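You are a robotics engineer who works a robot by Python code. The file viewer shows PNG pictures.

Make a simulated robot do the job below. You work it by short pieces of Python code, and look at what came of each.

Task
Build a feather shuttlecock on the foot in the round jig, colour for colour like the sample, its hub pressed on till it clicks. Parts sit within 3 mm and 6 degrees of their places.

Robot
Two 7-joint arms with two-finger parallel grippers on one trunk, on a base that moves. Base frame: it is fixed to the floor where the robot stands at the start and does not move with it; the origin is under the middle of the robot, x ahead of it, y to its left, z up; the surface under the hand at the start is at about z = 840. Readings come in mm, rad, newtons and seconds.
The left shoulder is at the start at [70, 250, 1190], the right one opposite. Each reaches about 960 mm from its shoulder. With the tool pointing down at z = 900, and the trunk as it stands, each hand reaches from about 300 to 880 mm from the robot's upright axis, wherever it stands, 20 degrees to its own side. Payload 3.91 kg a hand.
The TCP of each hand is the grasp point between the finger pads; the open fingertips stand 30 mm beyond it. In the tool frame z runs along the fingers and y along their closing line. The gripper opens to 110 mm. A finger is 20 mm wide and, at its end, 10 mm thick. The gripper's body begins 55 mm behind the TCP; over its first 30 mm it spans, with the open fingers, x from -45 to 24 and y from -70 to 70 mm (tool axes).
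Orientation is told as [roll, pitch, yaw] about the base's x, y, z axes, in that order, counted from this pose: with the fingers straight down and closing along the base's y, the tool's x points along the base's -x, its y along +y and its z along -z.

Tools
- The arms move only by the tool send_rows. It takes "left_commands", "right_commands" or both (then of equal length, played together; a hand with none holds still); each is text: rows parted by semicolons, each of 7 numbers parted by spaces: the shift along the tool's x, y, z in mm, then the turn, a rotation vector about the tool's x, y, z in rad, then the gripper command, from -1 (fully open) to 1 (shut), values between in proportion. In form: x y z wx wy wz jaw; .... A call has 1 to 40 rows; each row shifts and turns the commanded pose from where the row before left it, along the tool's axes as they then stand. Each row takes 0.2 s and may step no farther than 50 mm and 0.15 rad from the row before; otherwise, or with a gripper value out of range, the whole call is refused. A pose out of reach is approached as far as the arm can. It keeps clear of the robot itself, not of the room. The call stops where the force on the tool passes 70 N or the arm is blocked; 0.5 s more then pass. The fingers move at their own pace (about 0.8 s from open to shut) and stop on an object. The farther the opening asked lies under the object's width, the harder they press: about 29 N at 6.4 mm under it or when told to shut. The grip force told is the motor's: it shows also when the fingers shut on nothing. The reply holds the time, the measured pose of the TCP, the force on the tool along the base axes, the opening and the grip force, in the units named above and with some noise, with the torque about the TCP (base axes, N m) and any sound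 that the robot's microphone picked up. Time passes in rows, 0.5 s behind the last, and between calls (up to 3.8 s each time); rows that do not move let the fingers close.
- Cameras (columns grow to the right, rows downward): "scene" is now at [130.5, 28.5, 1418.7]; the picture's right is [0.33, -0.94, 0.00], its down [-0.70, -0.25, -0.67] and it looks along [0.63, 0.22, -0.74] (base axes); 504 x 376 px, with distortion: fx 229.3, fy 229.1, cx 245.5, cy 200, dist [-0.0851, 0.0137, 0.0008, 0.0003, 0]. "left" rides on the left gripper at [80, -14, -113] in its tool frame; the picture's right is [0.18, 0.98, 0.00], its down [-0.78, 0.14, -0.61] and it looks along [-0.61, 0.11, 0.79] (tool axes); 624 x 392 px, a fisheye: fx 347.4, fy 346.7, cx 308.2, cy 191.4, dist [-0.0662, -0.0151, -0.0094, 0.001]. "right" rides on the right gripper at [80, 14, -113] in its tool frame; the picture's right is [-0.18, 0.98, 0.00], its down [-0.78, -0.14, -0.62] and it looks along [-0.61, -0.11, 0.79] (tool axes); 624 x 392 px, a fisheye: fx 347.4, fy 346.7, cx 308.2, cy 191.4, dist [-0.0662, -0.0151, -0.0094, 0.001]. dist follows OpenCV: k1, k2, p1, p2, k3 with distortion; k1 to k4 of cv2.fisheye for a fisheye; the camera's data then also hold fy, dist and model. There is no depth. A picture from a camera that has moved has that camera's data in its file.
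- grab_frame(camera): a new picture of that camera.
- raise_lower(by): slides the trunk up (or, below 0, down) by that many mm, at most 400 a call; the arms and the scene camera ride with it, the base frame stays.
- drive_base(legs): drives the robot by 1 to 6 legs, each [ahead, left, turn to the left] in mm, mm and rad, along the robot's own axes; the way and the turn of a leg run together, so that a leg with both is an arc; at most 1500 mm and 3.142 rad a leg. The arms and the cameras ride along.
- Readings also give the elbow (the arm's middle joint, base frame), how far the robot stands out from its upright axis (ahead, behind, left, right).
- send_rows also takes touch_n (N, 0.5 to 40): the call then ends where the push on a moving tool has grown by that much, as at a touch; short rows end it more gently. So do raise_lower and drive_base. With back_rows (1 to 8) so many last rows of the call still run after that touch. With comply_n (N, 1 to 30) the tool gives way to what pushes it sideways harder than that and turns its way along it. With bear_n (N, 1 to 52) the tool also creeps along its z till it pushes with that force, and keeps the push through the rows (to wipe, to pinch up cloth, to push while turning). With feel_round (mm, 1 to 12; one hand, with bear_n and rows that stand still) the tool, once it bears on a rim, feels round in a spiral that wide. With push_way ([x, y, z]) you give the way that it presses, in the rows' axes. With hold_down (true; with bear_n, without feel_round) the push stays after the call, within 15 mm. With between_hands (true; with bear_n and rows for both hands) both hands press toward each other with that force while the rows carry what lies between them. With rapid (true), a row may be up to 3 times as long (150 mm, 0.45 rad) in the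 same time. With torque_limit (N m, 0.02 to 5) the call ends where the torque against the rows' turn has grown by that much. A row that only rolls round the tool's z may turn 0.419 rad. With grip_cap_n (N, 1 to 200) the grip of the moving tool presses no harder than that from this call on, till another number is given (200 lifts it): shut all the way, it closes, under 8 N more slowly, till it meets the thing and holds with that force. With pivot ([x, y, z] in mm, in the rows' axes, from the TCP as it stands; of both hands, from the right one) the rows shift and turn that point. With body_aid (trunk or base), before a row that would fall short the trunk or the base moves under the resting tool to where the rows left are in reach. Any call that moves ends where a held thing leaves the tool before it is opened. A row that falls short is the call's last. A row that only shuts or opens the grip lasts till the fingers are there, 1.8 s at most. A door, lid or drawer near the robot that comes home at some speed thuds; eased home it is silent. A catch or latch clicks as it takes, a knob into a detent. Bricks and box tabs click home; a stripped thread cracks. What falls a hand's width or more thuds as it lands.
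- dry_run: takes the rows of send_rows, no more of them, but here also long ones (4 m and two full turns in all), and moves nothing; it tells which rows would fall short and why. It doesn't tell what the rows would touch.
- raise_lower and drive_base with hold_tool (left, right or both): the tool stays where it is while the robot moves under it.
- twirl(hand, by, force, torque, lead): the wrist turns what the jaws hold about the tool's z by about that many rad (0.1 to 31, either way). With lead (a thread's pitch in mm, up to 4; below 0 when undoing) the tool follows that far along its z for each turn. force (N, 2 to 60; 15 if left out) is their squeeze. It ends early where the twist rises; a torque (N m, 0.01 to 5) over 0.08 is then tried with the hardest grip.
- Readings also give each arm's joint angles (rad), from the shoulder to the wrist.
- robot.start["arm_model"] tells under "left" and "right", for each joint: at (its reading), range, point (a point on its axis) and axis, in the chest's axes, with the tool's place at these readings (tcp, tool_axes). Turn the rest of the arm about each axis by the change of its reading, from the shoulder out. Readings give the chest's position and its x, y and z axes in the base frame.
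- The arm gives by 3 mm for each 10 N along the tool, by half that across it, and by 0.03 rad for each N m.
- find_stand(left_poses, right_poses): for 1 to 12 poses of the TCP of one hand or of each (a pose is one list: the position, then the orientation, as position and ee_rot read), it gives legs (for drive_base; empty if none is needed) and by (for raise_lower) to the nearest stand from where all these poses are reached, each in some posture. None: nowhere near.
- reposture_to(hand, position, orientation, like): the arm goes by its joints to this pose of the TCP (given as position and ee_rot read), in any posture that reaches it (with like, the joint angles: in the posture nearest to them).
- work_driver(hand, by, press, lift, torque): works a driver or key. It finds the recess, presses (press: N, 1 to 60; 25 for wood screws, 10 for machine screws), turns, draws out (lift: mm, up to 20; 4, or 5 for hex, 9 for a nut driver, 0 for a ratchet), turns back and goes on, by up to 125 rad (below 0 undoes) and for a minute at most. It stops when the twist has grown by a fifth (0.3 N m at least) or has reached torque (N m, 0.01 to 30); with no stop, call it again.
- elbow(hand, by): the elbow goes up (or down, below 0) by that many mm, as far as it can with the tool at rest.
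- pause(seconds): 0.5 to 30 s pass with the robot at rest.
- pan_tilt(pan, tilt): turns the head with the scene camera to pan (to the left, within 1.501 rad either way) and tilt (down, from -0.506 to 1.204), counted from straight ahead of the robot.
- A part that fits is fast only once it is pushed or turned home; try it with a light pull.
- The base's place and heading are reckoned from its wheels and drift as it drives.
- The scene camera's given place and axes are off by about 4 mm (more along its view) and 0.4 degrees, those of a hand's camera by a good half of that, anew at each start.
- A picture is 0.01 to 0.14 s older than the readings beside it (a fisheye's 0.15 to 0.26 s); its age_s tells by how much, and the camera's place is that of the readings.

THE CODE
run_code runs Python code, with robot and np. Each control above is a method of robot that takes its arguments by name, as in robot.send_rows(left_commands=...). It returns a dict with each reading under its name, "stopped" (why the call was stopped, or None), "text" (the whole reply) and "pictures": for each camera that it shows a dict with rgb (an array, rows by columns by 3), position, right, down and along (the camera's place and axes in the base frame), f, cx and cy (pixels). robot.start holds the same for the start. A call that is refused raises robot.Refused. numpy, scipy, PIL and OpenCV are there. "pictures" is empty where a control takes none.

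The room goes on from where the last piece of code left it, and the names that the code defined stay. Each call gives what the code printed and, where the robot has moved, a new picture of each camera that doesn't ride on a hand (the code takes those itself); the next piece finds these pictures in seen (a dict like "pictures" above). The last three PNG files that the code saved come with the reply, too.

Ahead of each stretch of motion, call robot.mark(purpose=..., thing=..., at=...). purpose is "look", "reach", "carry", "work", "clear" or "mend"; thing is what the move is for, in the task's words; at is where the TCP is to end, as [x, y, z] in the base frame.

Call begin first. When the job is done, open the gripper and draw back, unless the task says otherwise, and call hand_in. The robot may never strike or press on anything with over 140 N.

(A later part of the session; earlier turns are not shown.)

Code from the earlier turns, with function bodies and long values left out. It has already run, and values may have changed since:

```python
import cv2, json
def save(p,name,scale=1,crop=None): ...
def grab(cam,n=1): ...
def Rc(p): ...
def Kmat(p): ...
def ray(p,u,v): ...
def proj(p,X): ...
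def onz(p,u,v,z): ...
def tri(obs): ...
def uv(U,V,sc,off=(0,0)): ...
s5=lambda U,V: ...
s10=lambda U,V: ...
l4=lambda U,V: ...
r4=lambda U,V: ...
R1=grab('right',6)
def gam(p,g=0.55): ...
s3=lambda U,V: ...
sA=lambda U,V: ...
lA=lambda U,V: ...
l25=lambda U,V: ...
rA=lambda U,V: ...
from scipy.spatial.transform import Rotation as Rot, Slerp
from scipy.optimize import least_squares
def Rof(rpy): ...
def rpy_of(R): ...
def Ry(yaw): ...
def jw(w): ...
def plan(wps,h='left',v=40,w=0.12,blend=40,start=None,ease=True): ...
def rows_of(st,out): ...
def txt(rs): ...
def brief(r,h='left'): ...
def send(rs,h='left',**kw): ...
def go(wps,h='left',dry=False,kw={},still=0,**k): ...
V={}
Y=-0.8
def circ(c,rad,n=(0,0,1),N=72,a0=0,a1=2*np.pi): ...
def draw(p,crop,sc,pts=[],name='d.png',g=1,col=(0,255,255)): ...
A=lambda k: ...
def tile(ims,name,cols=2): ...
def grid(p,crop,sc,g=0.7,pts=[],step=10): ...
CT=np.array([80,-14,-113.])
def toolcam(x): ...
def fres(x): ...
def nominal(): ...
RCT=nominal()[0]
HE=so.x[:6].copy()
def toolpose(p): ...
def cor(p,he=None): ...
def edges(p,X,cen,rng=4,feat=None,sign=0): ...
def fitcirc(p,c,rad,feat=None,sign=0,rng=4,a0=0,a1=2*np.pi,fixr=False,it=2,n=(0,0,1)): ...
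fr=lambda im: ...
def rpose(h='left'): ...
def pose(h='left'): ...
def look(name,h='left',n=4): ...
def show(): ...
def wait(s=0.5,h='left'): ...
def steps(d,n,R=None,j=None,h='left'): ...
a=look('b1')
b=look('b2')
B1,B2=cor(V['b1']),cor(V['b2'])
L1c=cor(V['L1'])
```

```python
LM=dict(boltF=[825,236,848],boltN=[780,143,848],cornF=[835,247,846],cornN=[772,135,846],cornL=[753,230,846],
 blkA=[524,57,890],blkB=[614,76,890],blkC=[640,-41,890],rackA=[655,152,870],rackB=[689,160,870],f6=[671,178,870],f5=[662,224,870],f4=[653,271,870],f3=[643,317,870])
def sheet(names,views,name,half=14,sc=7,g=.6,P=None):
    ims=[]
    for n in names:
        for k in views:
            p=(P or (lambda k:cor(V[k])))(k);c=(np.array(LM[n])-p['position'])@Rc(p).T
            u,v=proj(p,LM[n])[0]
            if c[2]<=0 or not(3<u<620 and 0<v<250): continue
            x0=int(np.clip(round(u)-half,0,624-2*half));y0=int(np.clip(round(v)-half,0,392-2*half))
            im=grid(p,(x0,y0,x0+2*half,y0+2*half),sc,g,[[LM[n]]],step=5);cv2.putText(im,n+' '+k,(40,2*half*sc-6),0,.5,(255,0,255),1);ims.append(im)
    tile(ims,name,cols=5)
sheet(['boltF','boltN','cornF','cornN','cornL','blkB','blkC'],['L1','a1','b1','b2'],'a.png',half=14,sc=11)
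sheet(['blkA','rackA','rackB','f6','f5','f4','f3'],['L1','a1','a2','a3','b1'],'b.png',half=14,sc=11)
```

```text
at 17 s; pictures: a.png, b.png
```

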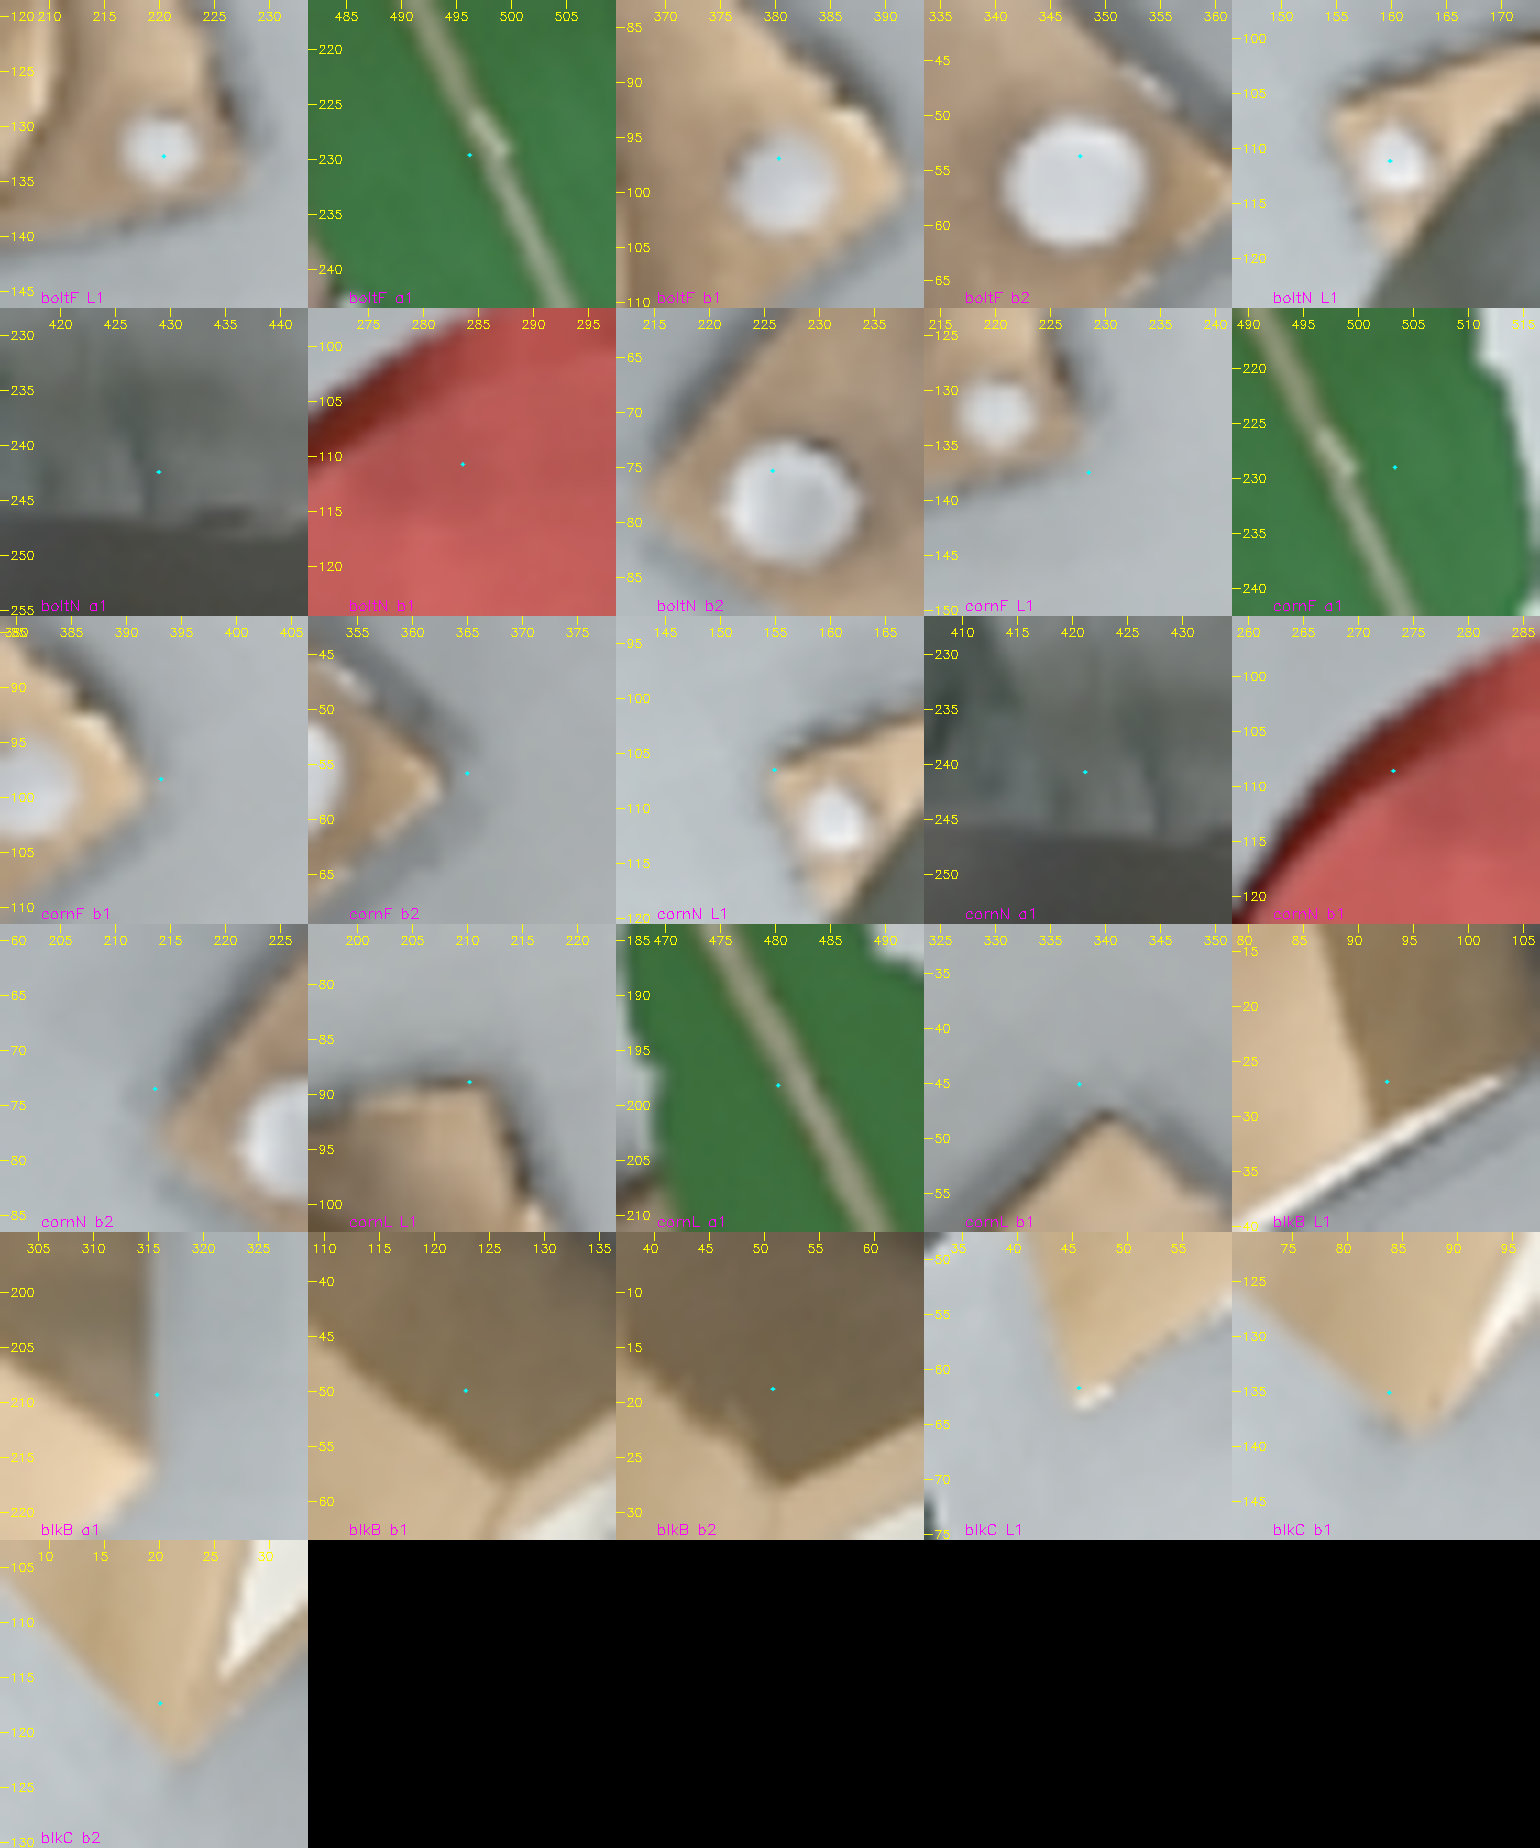

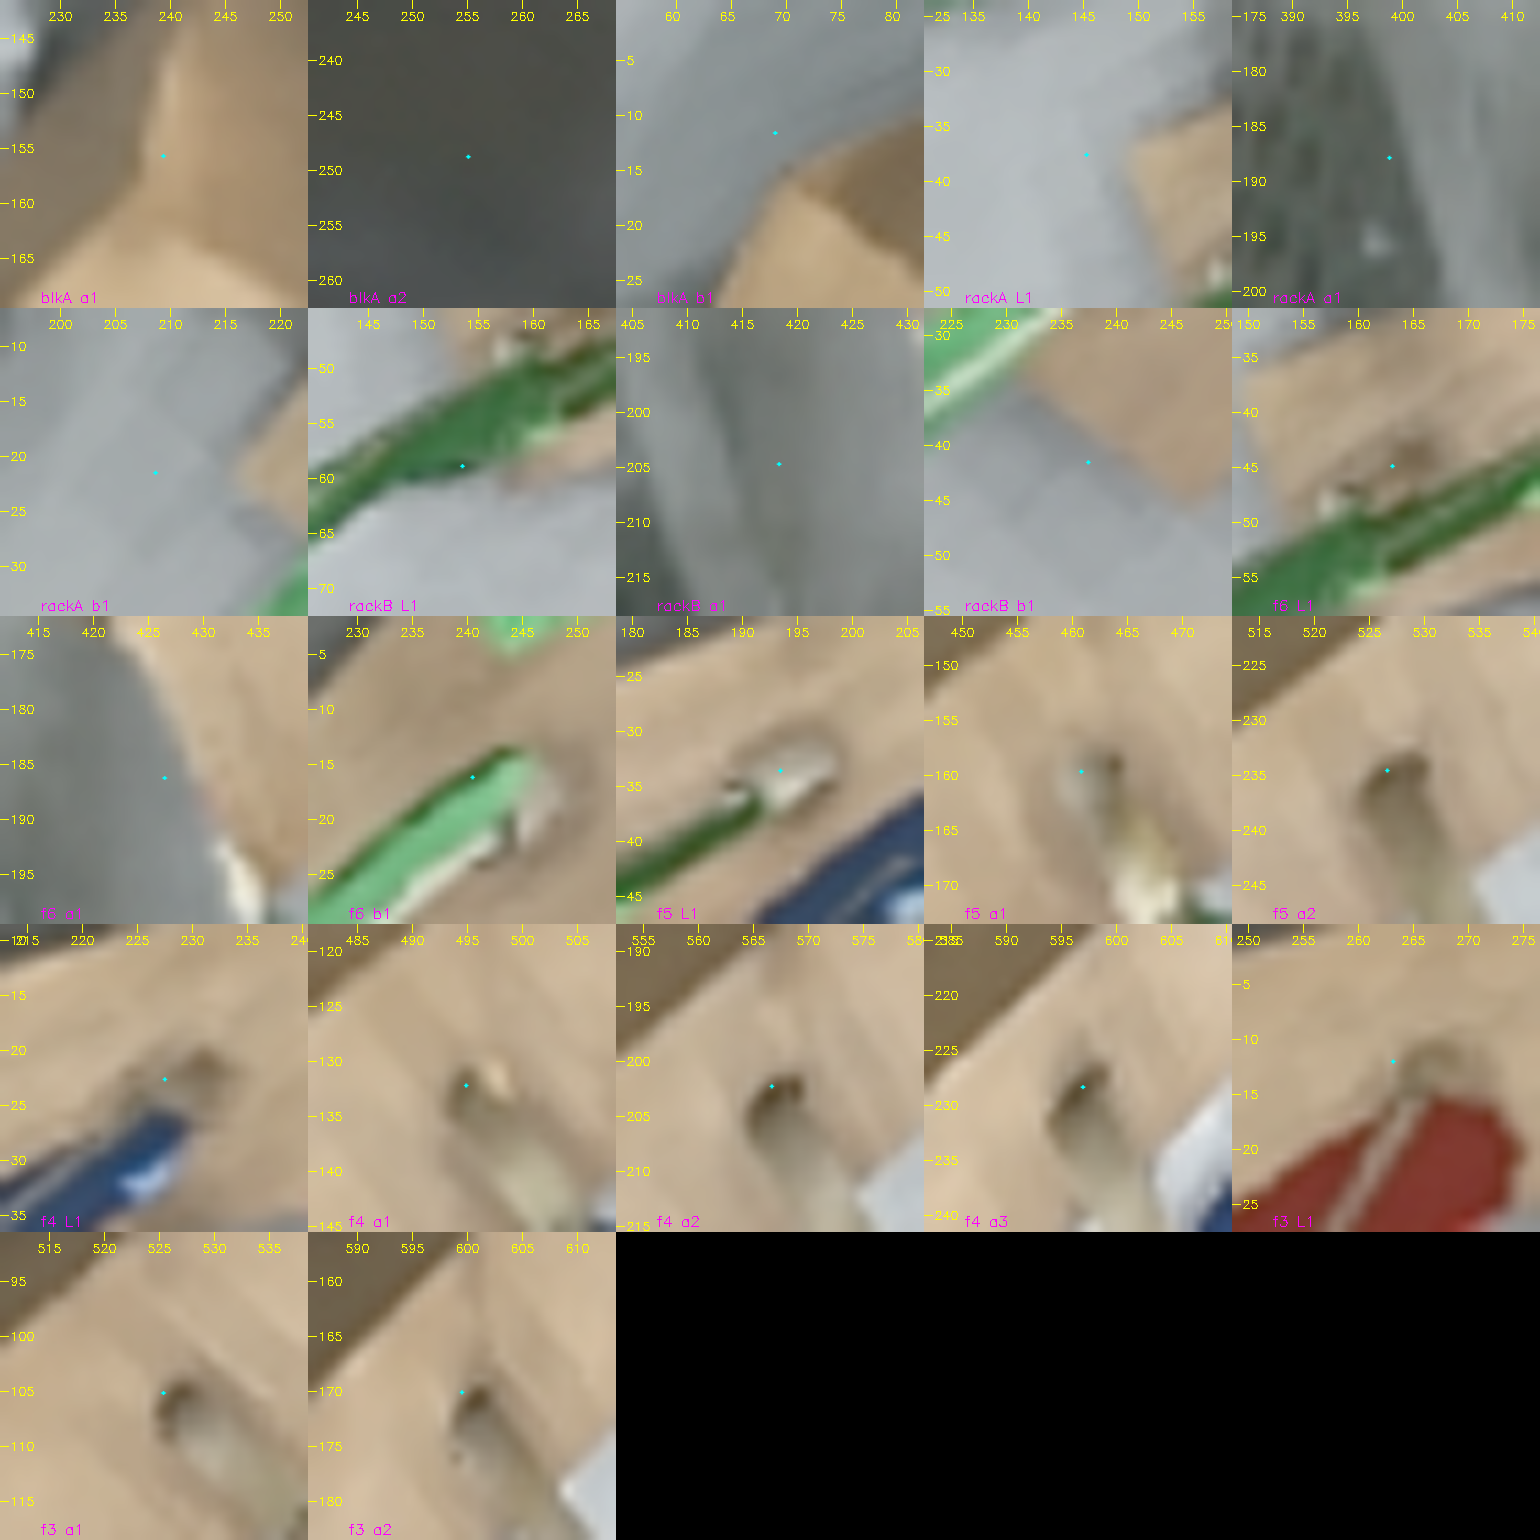

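```python
OBS=dict(boltF=dict(L1=(220.1,132.3),b1=(381.0,99.3),b2=(347.2,56.2)),boltN=dict(L1=(160.3,111.0),b2=(227.4,78.5)),
cornL=dict(L1=(211.9,89.7),b1=(340.3,48.3)),blkB=dict(L1=(91.6,32.2),a1=(315.7,216.0),b1=(126.8,58.5),b2=(51.5,27.6)),
blkC=dict(L1=(45.6,63.7),b1=(86.8,139.5),b2=(22.3,123.5)),blkA=dict(a1=(237.3,160.5),b1=(70,16)),rackA=dict(L1=(149,36.8),b1=(215.5,21.8)),
rackB=dict(L1=(157,61.3),b1=(247.5,46)),f5=dict(a1=(461.8,160.5),a2=(527.2,236.3),L1=(195.5,33)),f4=dict(a1=(496,133.3),a2=(567.2,204.3),a3=(596.6,229.6)),f3=dict(a1=(527,106.8),a2=(600.3,172)))
FE=dict(red=fr,yellow=lambda im:(im[...,0]+im[...,1])/2-im[...,2],green=lambda im:im[...,1]-im[...,0],blue=lambda im:im[...,2]-im[...,0],white=lambda im:im.mean(2))
WC=dict(red=[482.2,119.8,848],yellow=[585,236,848],green=[609,124,848],blue=[765,338,848],white=[529,327,848])
CO=[]
def addcirc(n,k,rng=5):
    p=cor(V[k]);c,rad,e,m=fitcirc(p,WC[n],23,FE[n],-1,rng=rng,it=3)
    E=edges(p,circ(c,rad,N=48),c,1.5,FE[n],-1);CO.append((n,k,E));print(n,k,c,round(rad,2),round(e,2),m)
for n,ks in dict(red='a1 a2 a3',yellow='a1 a2 a3',green='a1 b1 L1',blue='L1 b1',white='a2').items():
    for k in ks.split(): addcirc(n,k)
def rays(p,E):
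    x=cv2.fisheye.undistortPoints(np.array(E,float)[:,None,:],Kmat(p),np.array(p['dist'],float))[:,0];d=np.c_[x,np.ones(len(x))]
    return d/np.linalg.norm(d,axis=1)[:,None]
SIG={'L1':(3,.004)}
def BA(sp=.7,sr=.0015,verbose=True):
    ks=sorted({k for o in OBS.values() for k in o}|{c[1] for c in CO});ls=list(OBS);ws=sorted({c[0] for c in CO})
    base={k:toolpose(V[k]) for k in ks};CR=[rays(V[k],E) for n,k,E in CO]
    x0=np.r_[HE,1,-.4,23.1,848,np.zeros(6*len(ks)),np.ravel([LM[l] for l in ls]),np.ravel([WC[w][:2] for w in ws])]
    def un(x):
        cams={}
        for i,k in enumerate(ks):
            d=x[10+6*i:16+6*i];t,Rt=base[k];Rt=Rot.from_rotvec(d[3:]).as_matrix()@Rt;t=t+d[:3]
            q=dict(V[k]);q['position']=t+Rt@(CT+x[:3]);q['right'],q['down'],q['along']=Rot.from_rotvec(x[3:6]).as_matrix()@RCT@Rt.T;q['tcp'],q['R']=t,Rt;cams[k]=q
        o=10+6*len(ks);return cams,dict(zip(ls,x[o:o+3*len(ls)].reshape(-1,3))),dict(zip(ws,x[o+3*len(ls):].reshape(-1,2)))
    def res(x,parts=False):
        cams,P,W=un(x);r1=[proj(cams[k],P[l])[0]-o for l in ls for k,o in OBS[l].items()];r2=[]
        for (n,k,E),d in zip(CO,CR):
            q=cams[k];D=d@np.array([q['right'],q['down'],q['along']]);s=(x[9]-q['position'][2])/D[:,2];X=q['position']+D*s[:,None]
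            r2.append((np.linalg.norm(X[:,:2]-W[n],axis=1)-x[8])*347/s)
        if parts: return r1,r2
        pr=[x[10+6*i:16+6*i]/np.repeat(SIG.get(k,(sp,sr)),3) for i,k in enumerate(ks)]
        return np.r_[np.ravel(r1)/.5,np.concatenate(r2)/.7,fres(x[:8])/.5,x[:3]/2.5,x[3:6]/.004,x[6],x[7],(x[9]-848)/.7,np.ravel(pr)]
    s=least_squares(res,x0,loss='soft_l1',f_scale=2,x_scale='jac');x=s.x;cams,P,W=un(x)
    if verbose:
        print('HE',x[:3],x[3:6]*1000,x[6:10],'cost',s.cost)
        for i,k in enumerate(ks): print(k,x[10+6*i:13+6*i],x[13+6*i:16+6*i]*1000)
        r1,r2=res(x,True);print('rms',np.sqrt(np.mean(np.square(r1))),np.abs(r1).max(),[round(float(np.median(np.abs(a))),2) for a in r2])
        print({k:v.round(1).tolist() for k,v in {**P,**W}.items()})
    return x,cams,P,W
x,CAM,P,W=BA()
```

```text
red a1 [481.291 120.763 848.   ] 23.17 0.11 90
red a2 [482.082 119.66  848.   ] 23.14 0.06 90
red a3 [482.309 119.825 848.   ] 23.06 0.05 90
yellow a1 [586.239 238.48  848.   ] 23.14 0.16 90
yellow a2 [587.822 238.336 848.   ] 23.24 0.12 90
yellow a3 [587.796 238.443 848.   ] 23.17 0.11 90
green a1 [609.824 123.707 848.   ] 23.04 0.11 90
green b1 [611.742 125.895 848.   ] 23.17 0.12 52
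green L1 [607.843 126.174 848.   ] 23.35 0.16 58
blue L1 [764.761 340.465 848.   ] 23.08 0.14 90
blue b1 [769.059 340.018 848.   ] 23.31 0.08 54
white a2 [529.587 330.43  848.   ] 23.28 0.11 90
HE [ 0.65   1.852 -1.723] [ 3.528 -0.066  3.305] [  0.994  -0.501  23.146 847.904] cost 30.82458898579496
L1 [ 1.811 -1.018  0.071] [-0.457 -0.708 -2.027]
a1 [0.427 0.193 0.746] [ 0.492 -0.305  1.098]
a2 [ 0.103  0.424 -0.496] [-0.252  0.243  0.138]
a3 [-0.245  0.213 -0.077] [-0.349 -0.012 -0.717]
b1 [-0.654 -0.668  0.414] [-0.952  0.799  0.953]
b2 [ 0.231 -0.151 -0.439] [ 0.294 -0.522 -0.1  ]
rms 0.23889537787793974 0.8859369752322408 [0.11, 0.1, 0.12, 0.13, 0.15, 0.14, 0.06, 0.13, 0.16, 0.04, 0.09, 0.17]
{'boltF': [826.1, 234.0, 850.9], 'boltN': [783.7, 141.2, 847.5], 'cornL': [758.0, 228.5, 842.6], 'blkB': [623.2, 70.4, 890.2], 'blkC': [646.6, -48.6, 887.5], 'blkA': [528.2, 51.0, 889.2], 'rackA': [659.0, 153.1, 864.9], 'rackB': [698.1, 161.6, 867.2], 'f5': [664.8, 224.8, 869.6], 'f4': [657.6, 272.7, 867.8], 'f3': [648.6, 320.2, 867.0], 'blue': [768.1, 338.3], 'green': [611.2, 123.4], 'red': [482.2, 120.0], 'white': [528.6, 329.8], 'yellow': [587.0, 238.5]}
at 17 s; pictures: none, as the robot has not moved
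```

```python
HE=x[:6].copy();WC.update({k:[*v,848] for k,v in W.items()});LM.update({k:v.tolist() for k,v in P.items()})
fl=lambda im:im.mean(2)
fo=lambda im:im[...,1]-im[...,2]+.3*im[...,1]
for z in(852,856,860,864):
    c0=onz(CAM['b2'],285,71,z)
    print(z,'foot',fitcirc(CAM['b2'],c0,25.5,None,0,rng=1.8,a0=1.0,a1=4.0,it=3)[:3],'ring',fitcirc(CAM['b2'],c0,33,fl,-1,rng=2.5,a0=.3,a1=4.5,it=3)[:3])
for z in(890,895,900,905): print('tip',onz(CAM['b2'],281.2,90.7,z),'shoulder',onz(CAM['b2'],281.7,86,z))
c=np.array([805,187.5,858.])
tile([grid(CAM['b2'],(235,15,340,115),7,.55,[circ(c,25.5),circ(c,33),[c+[0,0,k] for k in range(0,50,5)]]),grid(CAM['b1'],(290,55,395,155),7,.55,[circ(c,25.5),circ(c,33)]),grid(CAM['L1'],(160,90,230,160),10,.55,[circ(c,25.5),circ(c,33)]),grid(R1,(535,105,605,175),10,.55,[circ(c,25.5),[c+[0,0,k] for k in range(0,50,5)]])],'a.png')
```

```text
852 foot (array([807.859, 184.871, 852.   ]), np.float64(26.065792840248697), 0.10279289899122013) ring (array([806.61 , 186.282, 852.   ]), np.float64(33.89124797965464), 0.14394582951076984)
856 foot (array([806.93 , 185.861, 856.   ]), np.float64(25.653334128243436), 0.10380933900550815) ring (array([805.725, 187.214, 856.   ]), np.float64(33.39270361048921), 0.1631778291226098)
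860 foot (array([808.004, 186.123, 860.   ]), np.float64(27.216831308869427), 0.1695673641524742) ring (array([804.829, 188.155, 860.   ]), np.float64(32.89384413453203), 0.15668612837205487)
864 foot (array([807.057, 187.12 , 864.   ]), np.float64(26.781627437330062), 0.15580138921503206) ring (array([803.938, 189.123, 864.   ]), np.float64(32.38713564674943), 0.15748713463635866)
tip [809.634 183.127 890.   ] shoulder [806.894 185.657 890.   ]
tip [808.279 184.576 895.   ] shoulder [805.597 187.051 895.   ]
tip [806.924 186.024 900.   ] shoulder [804.301 188.445 900.   ]
tip [805.568 187.472 905.   ] shoulder [803.004 189.84  905.   ]
at 17 s; pictures: a.png
```

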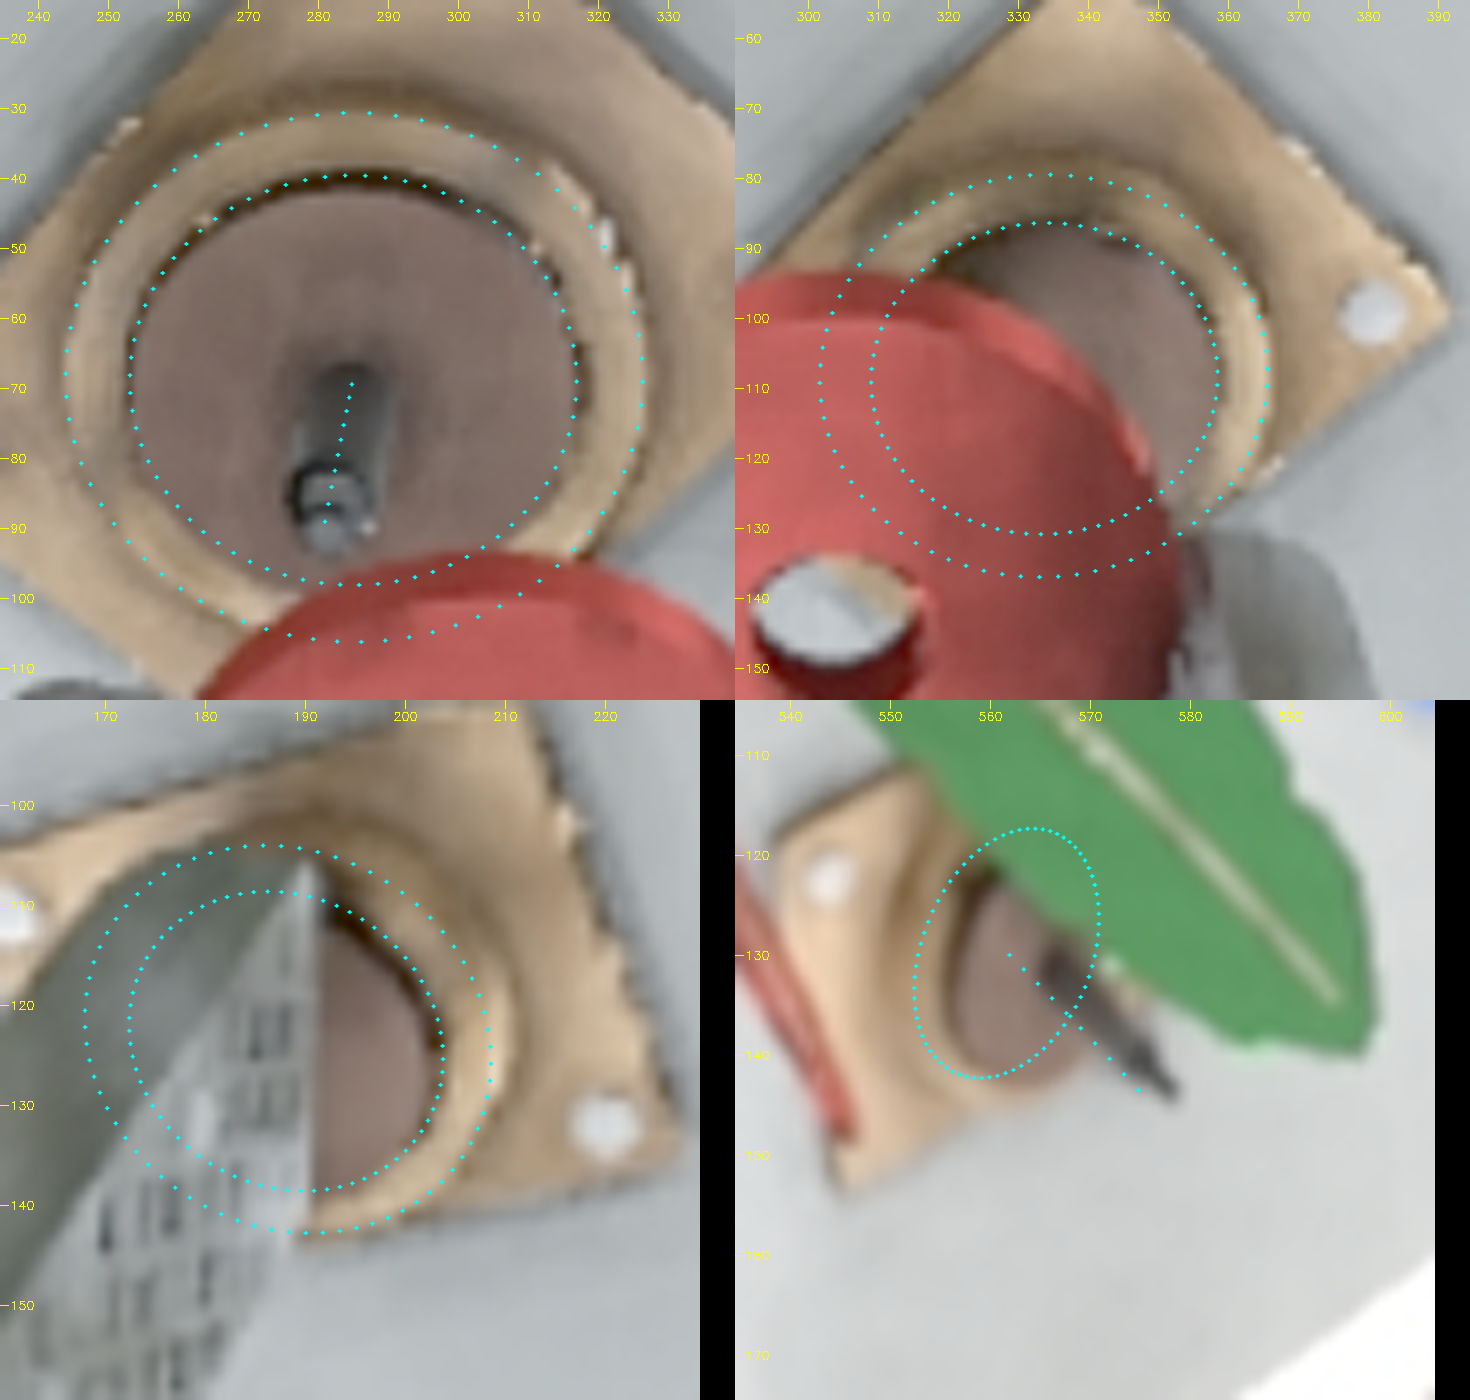

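```python
POST=np.array([805.3,187.5])
def inhand(p,n,z=24.4,r0=23.14):
    for _ in range(2):
        c,rad,e,m=fitcirc(p,p['tcp']+p['R']@[0,0,z],23,FE[n],-1,rng=4,n=p['R'][:,2])
        z=(z-CT[2]-HE[2])*r0/rad+CT[2]+HE[2]
    return p['R'].T@(c-p['tcp']),rad,e
print(inhand(cor(V['b1']),'red'),inhand(cor(V['b2']),'red'))
off=(inhand(cor(V['b1']),'red')[0]+inhand(cor(V['b2']),'red')[0])/2
tg=np.r_[POST,0]-Ry(Y)@[off[0],off[1],0]
go([([tg[0],tg[1],975],Ry(Y),None),([tg[0],tg[1],941],Ry(Y),None)],v=25,blend=15,still=2);show()
b=look('b3')
print('washer',b['tcp']+b['R']@off)
c=np.r_[POST,905]
draw(b,(245,85,365,195),9,[circ(c,2.3,N=24),circ(c-[0,0,10],5,N=24),circ(np.r_[POST,856.5],33.3)],g=.6);
```

```text
(array([-0.75 ,  0.031, 24.443]), np.float64(23.145633044545175), 0.09580174709128286) (array([-0.322,  0.124, 23.826]), np.float64(23.14769204008306), 0.14669465239857082)
t 18.3 pos [806.3, 186.3, 938.2] rot [-0.001, -0.002, -0.799] F [0.2, -0.5, 1.0] M [0.04, 0.02, 0.04] w 44.8 gf 25.3 
  elbow [525.1, 434.7, 1143.8] q [1.4, 0.803, -1.445, 1.395, 1.454, -1.545, -0.016] stopped None
  >> left joints allow a turn about the tool's z of: [2.967, -2.967]
settled [805.609 186.892 939.736] [-0.001 -0.006 -0.801]
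washer [806.115 186.448 915.605]
at 18 s; pictures: scene, d.png
```

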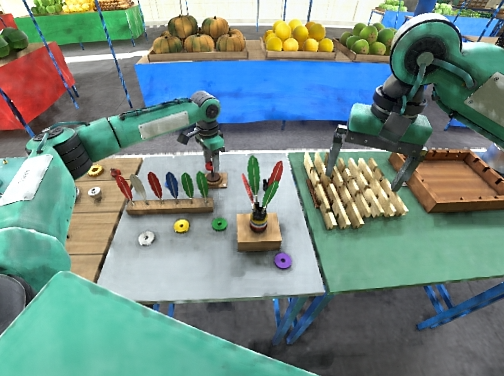

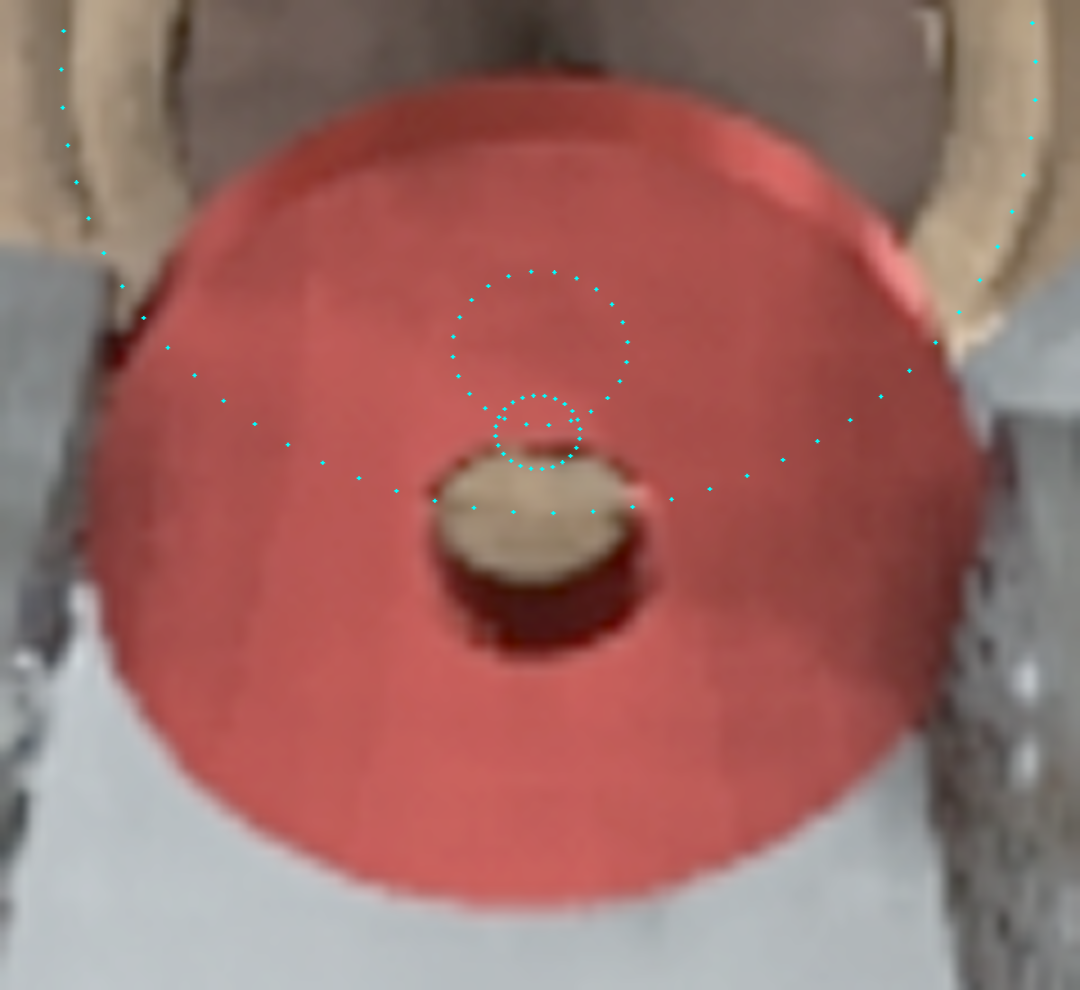

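```python
def ring(p,z=856.5): return fitcirc(p,np.r_[POST,z],33.3,fl,-1,rng=3,a0=.5,a1=4.2,it=3)
print(ring(b),ring(cor(V['b2'])))
cr=ring(b)[0];wsh=b['tcp']+b['R']@off
d=cr[:2]-wsh[:2];print(d)
r=send(steps([d[0],d[1],-3],1)+steps([0,0,-6],2)+steps([0,0,0],2),touch_n=3);show()
b=look('b4');print('washer',b['tcp']+b['R']@off,ring(b))
c=np.r_[ring(b)[0][:2],905]
draw(b,(275,115,335,175),16,[circ(c,2.3,N=24),circ(b['tcp']+b['R']@off,5.9,N=36)],g=.5);
```

```text
(array([805.495, 188.433, 856.5  ]), np.float64(33.33377957894291), 0.06624081879941457, 77) (array([805.361, 187.365, 856.5  ]), np.float64(33.36866145759065), 0.12567021352951357, 88)
[-0.62   1.984]
t 19.5 pos [804.4, 189.0, 930.9] rot [-0.001, -0.002, -0.799] F [0.4, -0.3, 0.9] M [-0.02, 0.0, 0.03] w 44.8 gf 25.9 
  elbow [521.1, 435.5, 1137.4] q [1.388, 0.806, -1.447, 1.395, 1.447, -1.532, -0.017] stopped None
  >> left joints allow a turn about the tool's z of: [2.967, -2.967]
settled [803.525 187.976 931.478] [-0.003 -0.005 -0.801]
washer [803.992 187.507 907.347] (array([805.035, 186.705, 856.5  ]), np.float64(33.35976371649473), 0.11804618774453246, 84)
at 20 s; pictures: scene, d.png
```

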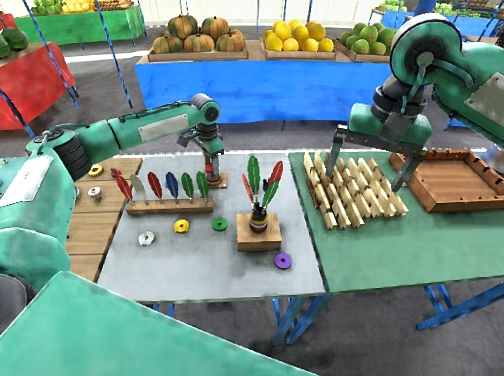

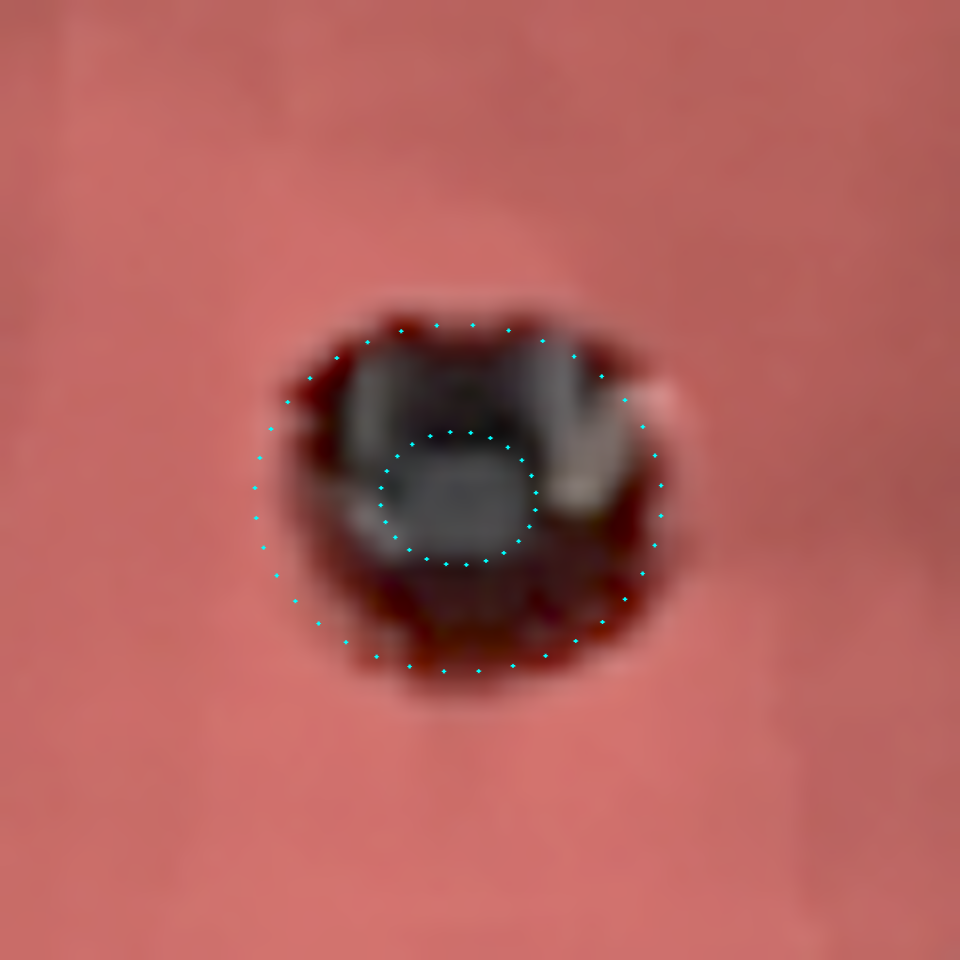

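```python
R=pose()[1]
r=send(steps([.9,-.6,-3],1,R)+steps([0,0,-29],8,R)+steps([0,0,-10],6,R),touch_n=4);show()
b=look('b5');print('washer',b['tcp']+b['R']@off,inhand(b,'red'))
draw(b,(215,65,395,225),6,[],g=.6);
```

```text
t 23.0 pos [805.3, 188.5, 895.2] rot [-0.001, -0.002, -0.799] F [-0.3, 0.3, 0.2] M [0.03, -0.02, 0.0] w 44.8 gf 25.6 
  elbow [521.6, 429.3, 1122.8] q [1.333, 0.791, -1.452, 1.367, 1.417, -1.48, -0.028] stopped stopped in row 15 (left hand): the force on the tool changed by as much as was asked; the commanded pose now lies on the row's line, as far along as the tool got
  >> left joints allow a turn about the tool's z of: [2.967, -2.967]
  >> stopped in row 15 (left hand): the force on the tool changed by as much as was asked; the commanded pose now lies on the row's line, as far along as the tool got
settled [805.739 187.958 895.267] [-0.001 -0.005 -0.8  ]
washer [806.227 187.523 871.135] (array([-0.301,  0.092, 23.571]), np.float64(23.14101921997585), 0.1398427481579887)
at 23 s; pictures: scene, d.png
```

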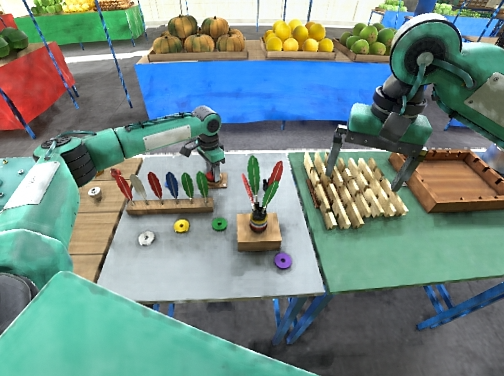

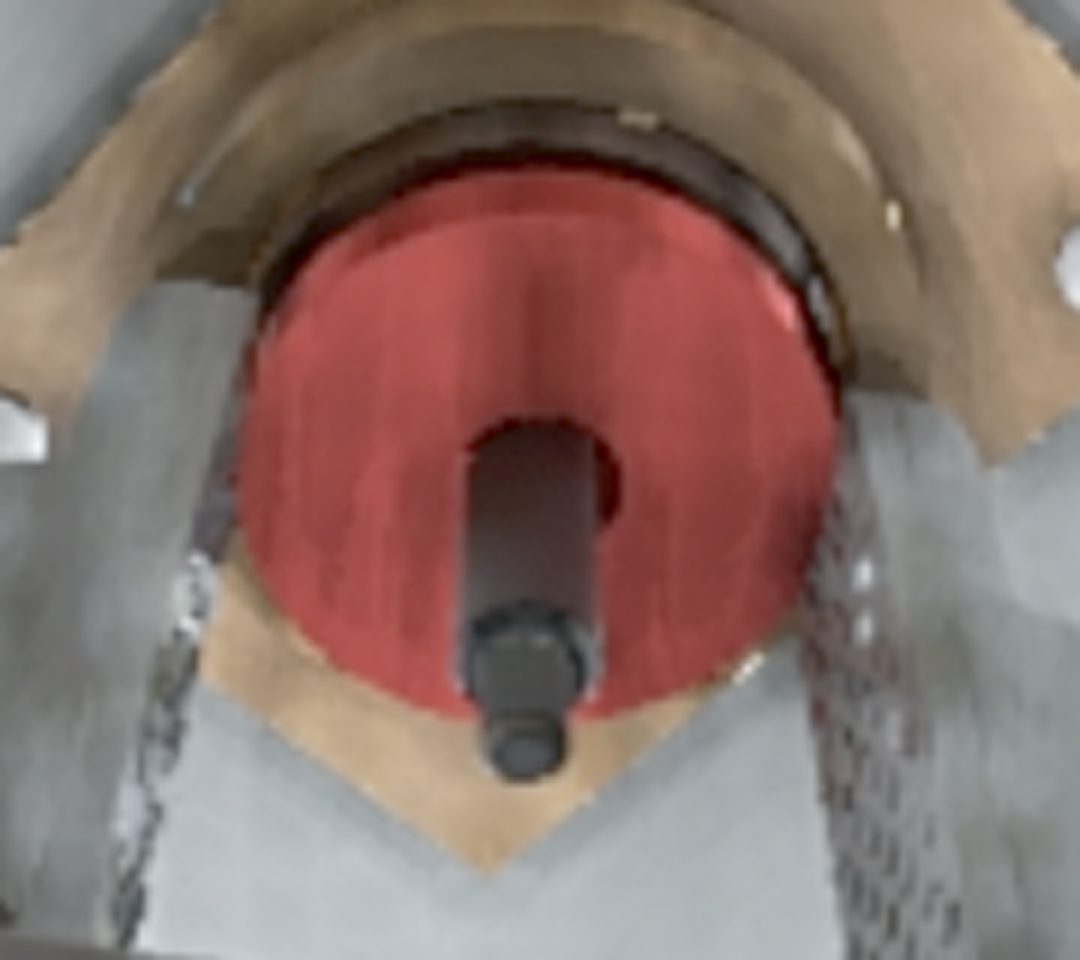

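```python
robot.mark(purpose='clear',thing='red washer',at=[805,188,1000])
r=send([[0,0,0,0,0,0,jw(62)]])
robot.mark(purpose='reach',thing='white washer',at=[528.6,329.8,871])
go([([805,188,950],Ry(Y),jw(64)),([785,200,1062],Ry(Y),None),([600,305,1068],Ry(Y),None),([535,329,1050],Ry(Y),None)],still=2,blend=35);show()
a=look('c1')
go([([528.6,329.8,1010],Ry(Y),None),([528.6,329.8,900],Ry(Y),None)],still=2,blend=20);show()
b=look('c2')
print(fitcirc(b,WC['white'],23,FE['white'],-1,rng=5,it=3))
save(a,'a.png',2);save(b,'b.png',2)
```

```text
t 23.5 pos [807.2, 187.8, 893.3] rot [-0.001, -0.002, -0.799] F [-0.8, -0.9, 0.7] M [0.06, 0.04, 0.0] w 62.0 gf 0.0 
  elbow [524.6, 429.3, 1120.0] q [1.333, 0.789, -1.452, 1.363, 1.417, -1.48, -0.028] stopped None
  >> left joints allow a turn about the tool's z of: [2.967, -2.967]
t 26.7 pos [535.0, 329.0, 1049.4] rot [-0.006, -0.002, -0.8] F [0.3, 0.7, -0.7] M [0.02, -0.01, -0.01] w 63.8 gf 0.1 
  elbow [294.2, 613.5, 1192.8] q [1.449, 1.552, -1.278, 2.269, 1.681, -1.696, 0.124] stopped None
  >> left joints allow a turn about the tool's z of: [2.967, -2.793]
settled [ 534.302  329.03  1050.11 ] [-0.005 -0.005 -0.801]
t 28.4 pos [530.1, 331.4, 900.0] rot [-0.001, 0.002, -0.8] F [0.6, 0.4, 0.5] M [0.0, -0.03, 0.07] w 63.8 gf 0.0 
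  elbow [300.0, 608.5, 1176.6] q [1.166, 1.534, -1.466, 2.251, 1.367, -1.351, 0.138] stopped None
  >> left joints allow a turn about the tool's z of: [3.142, -2.793]
settled [529.507 331.115 899.395] [ 0.001  0.004 -0.8  ]
(array([528.074, 330.83 , 848.   ]), np.float64(23.046055336102103), 0.10801523401281443, 90)
at 28 s; pictures: scene, a.png, b.png
```

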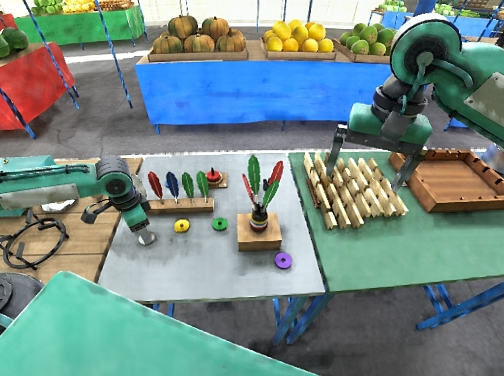

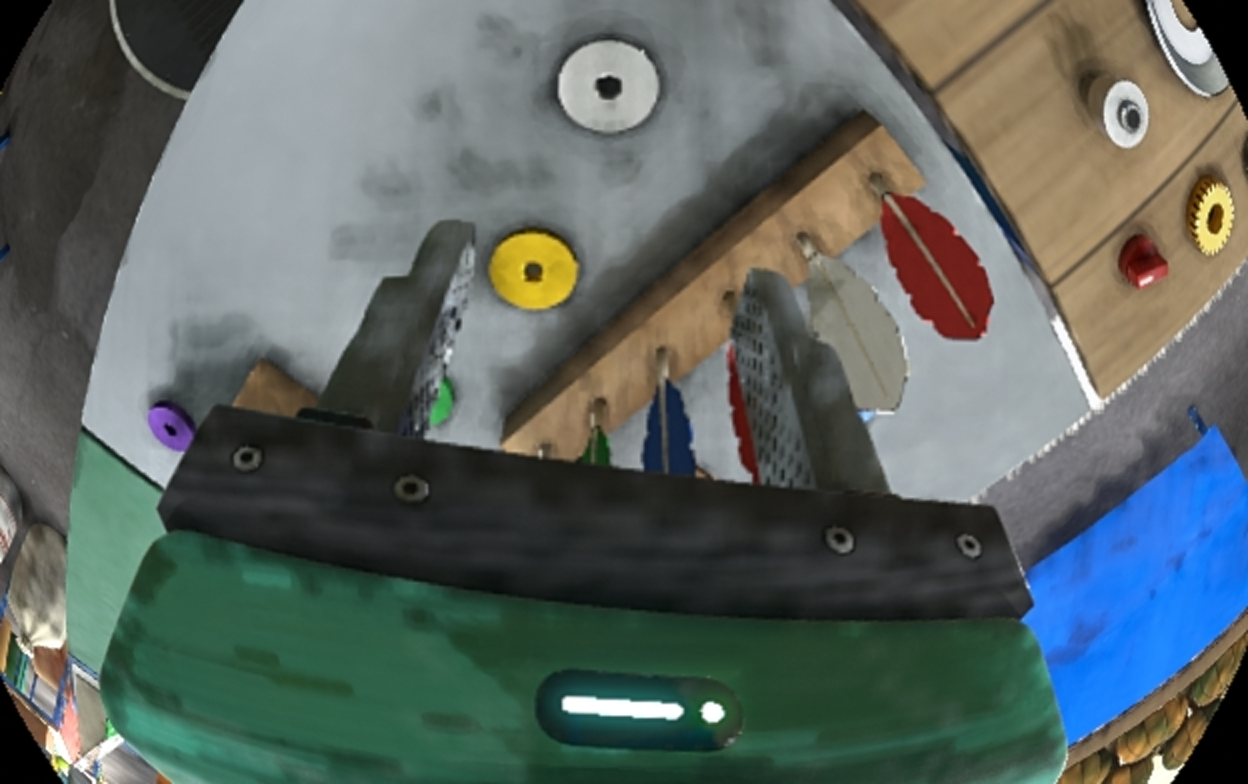

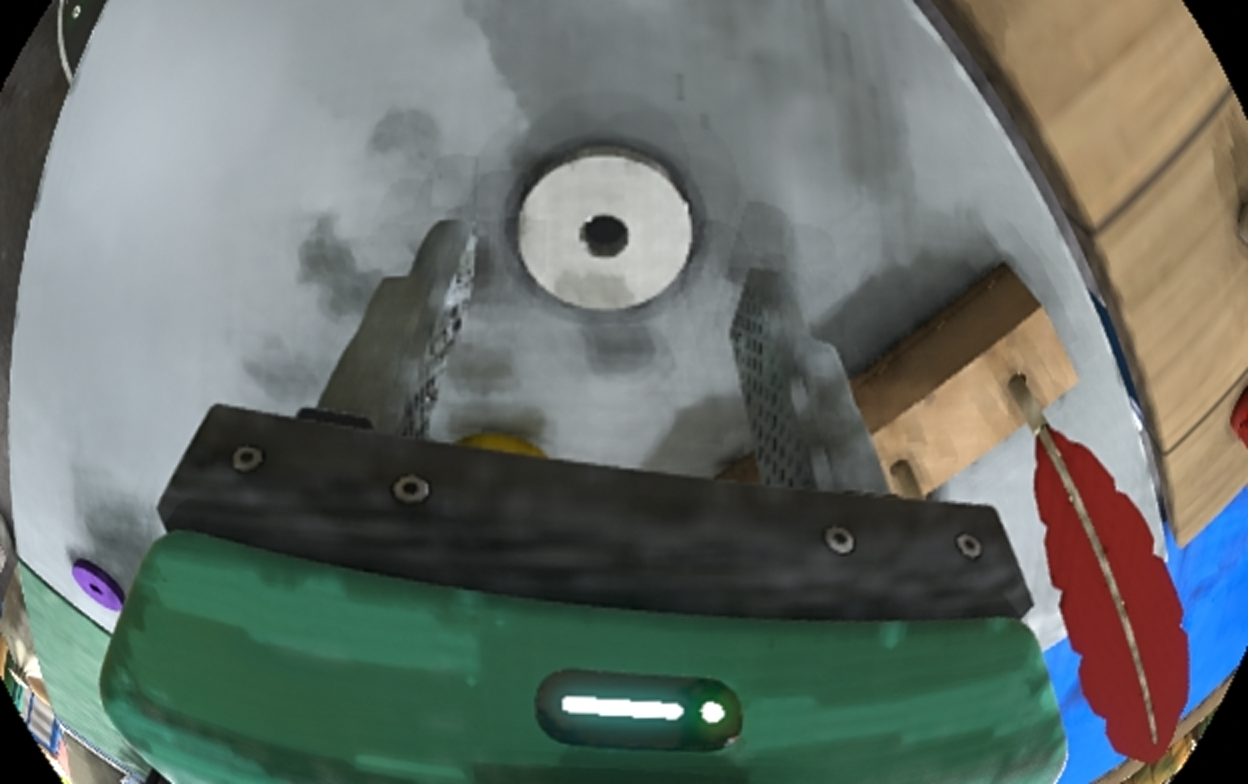

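```python
def pick_washer(n,b,Rg):
    c,rad,e,m=fitcirc(b,WC[n],23,FE[n],-1,rng=5,it=3)
    go([([c[0],c[1],882],Rg,jw(58)),([c[0],c[1],872],Rg,jw(56))],v=10,blend=5,kw=dict(touch_n=4))
    r=send([[0,0,0,0,0,0,jw(36)]]);show()
    return r
r=pick_washer('white',b,Ry(Y))
b=look('c3');print(inhand(b,'white'))
draw(b,(215,65,395,225),5,[],g=.8);
```

```text
t 30.3 pos [527.6, 329.7, 872.0] rot [0.003, 0.0, -0.803] F [-1.7, -0.7, 0.6] M [0.0, 0.0, 0.06] w 55.8 gf 0.1 
  elbow [301.6, 606.7, 1171.8] q [1.117, 1.518, -1.496, 2.236, 1.307, -1.29, 0.154] stopped None
  >> left joints allow a turn about the tool's z of: [3.142, -2.793]
t 30.9 pos [527.7, 330.2, 871.8] rot [0.001, 0.0, -0.803] F [-0.1, 0.2, -0.2] M [0.01, -0.01, -0.01] w 44.8 gf 26.6 
  elbow [302.5, 608.3, 1169.6] q [1.117, 1.52, -1.496, 2.234, 1.309, -1.288, 0.152] stopped None
  >> left joints allow a turn about the tool's z of: [3.142, -2.793]
settled [526.799 330.881 873.432] [-0.001 -0.002 -0.801]
(array([-1.774,  0.171, 25.392]), np.float64(23.14401888958887), 0.08018967334221472)
at 31 s; pictures: scene, d.png
```

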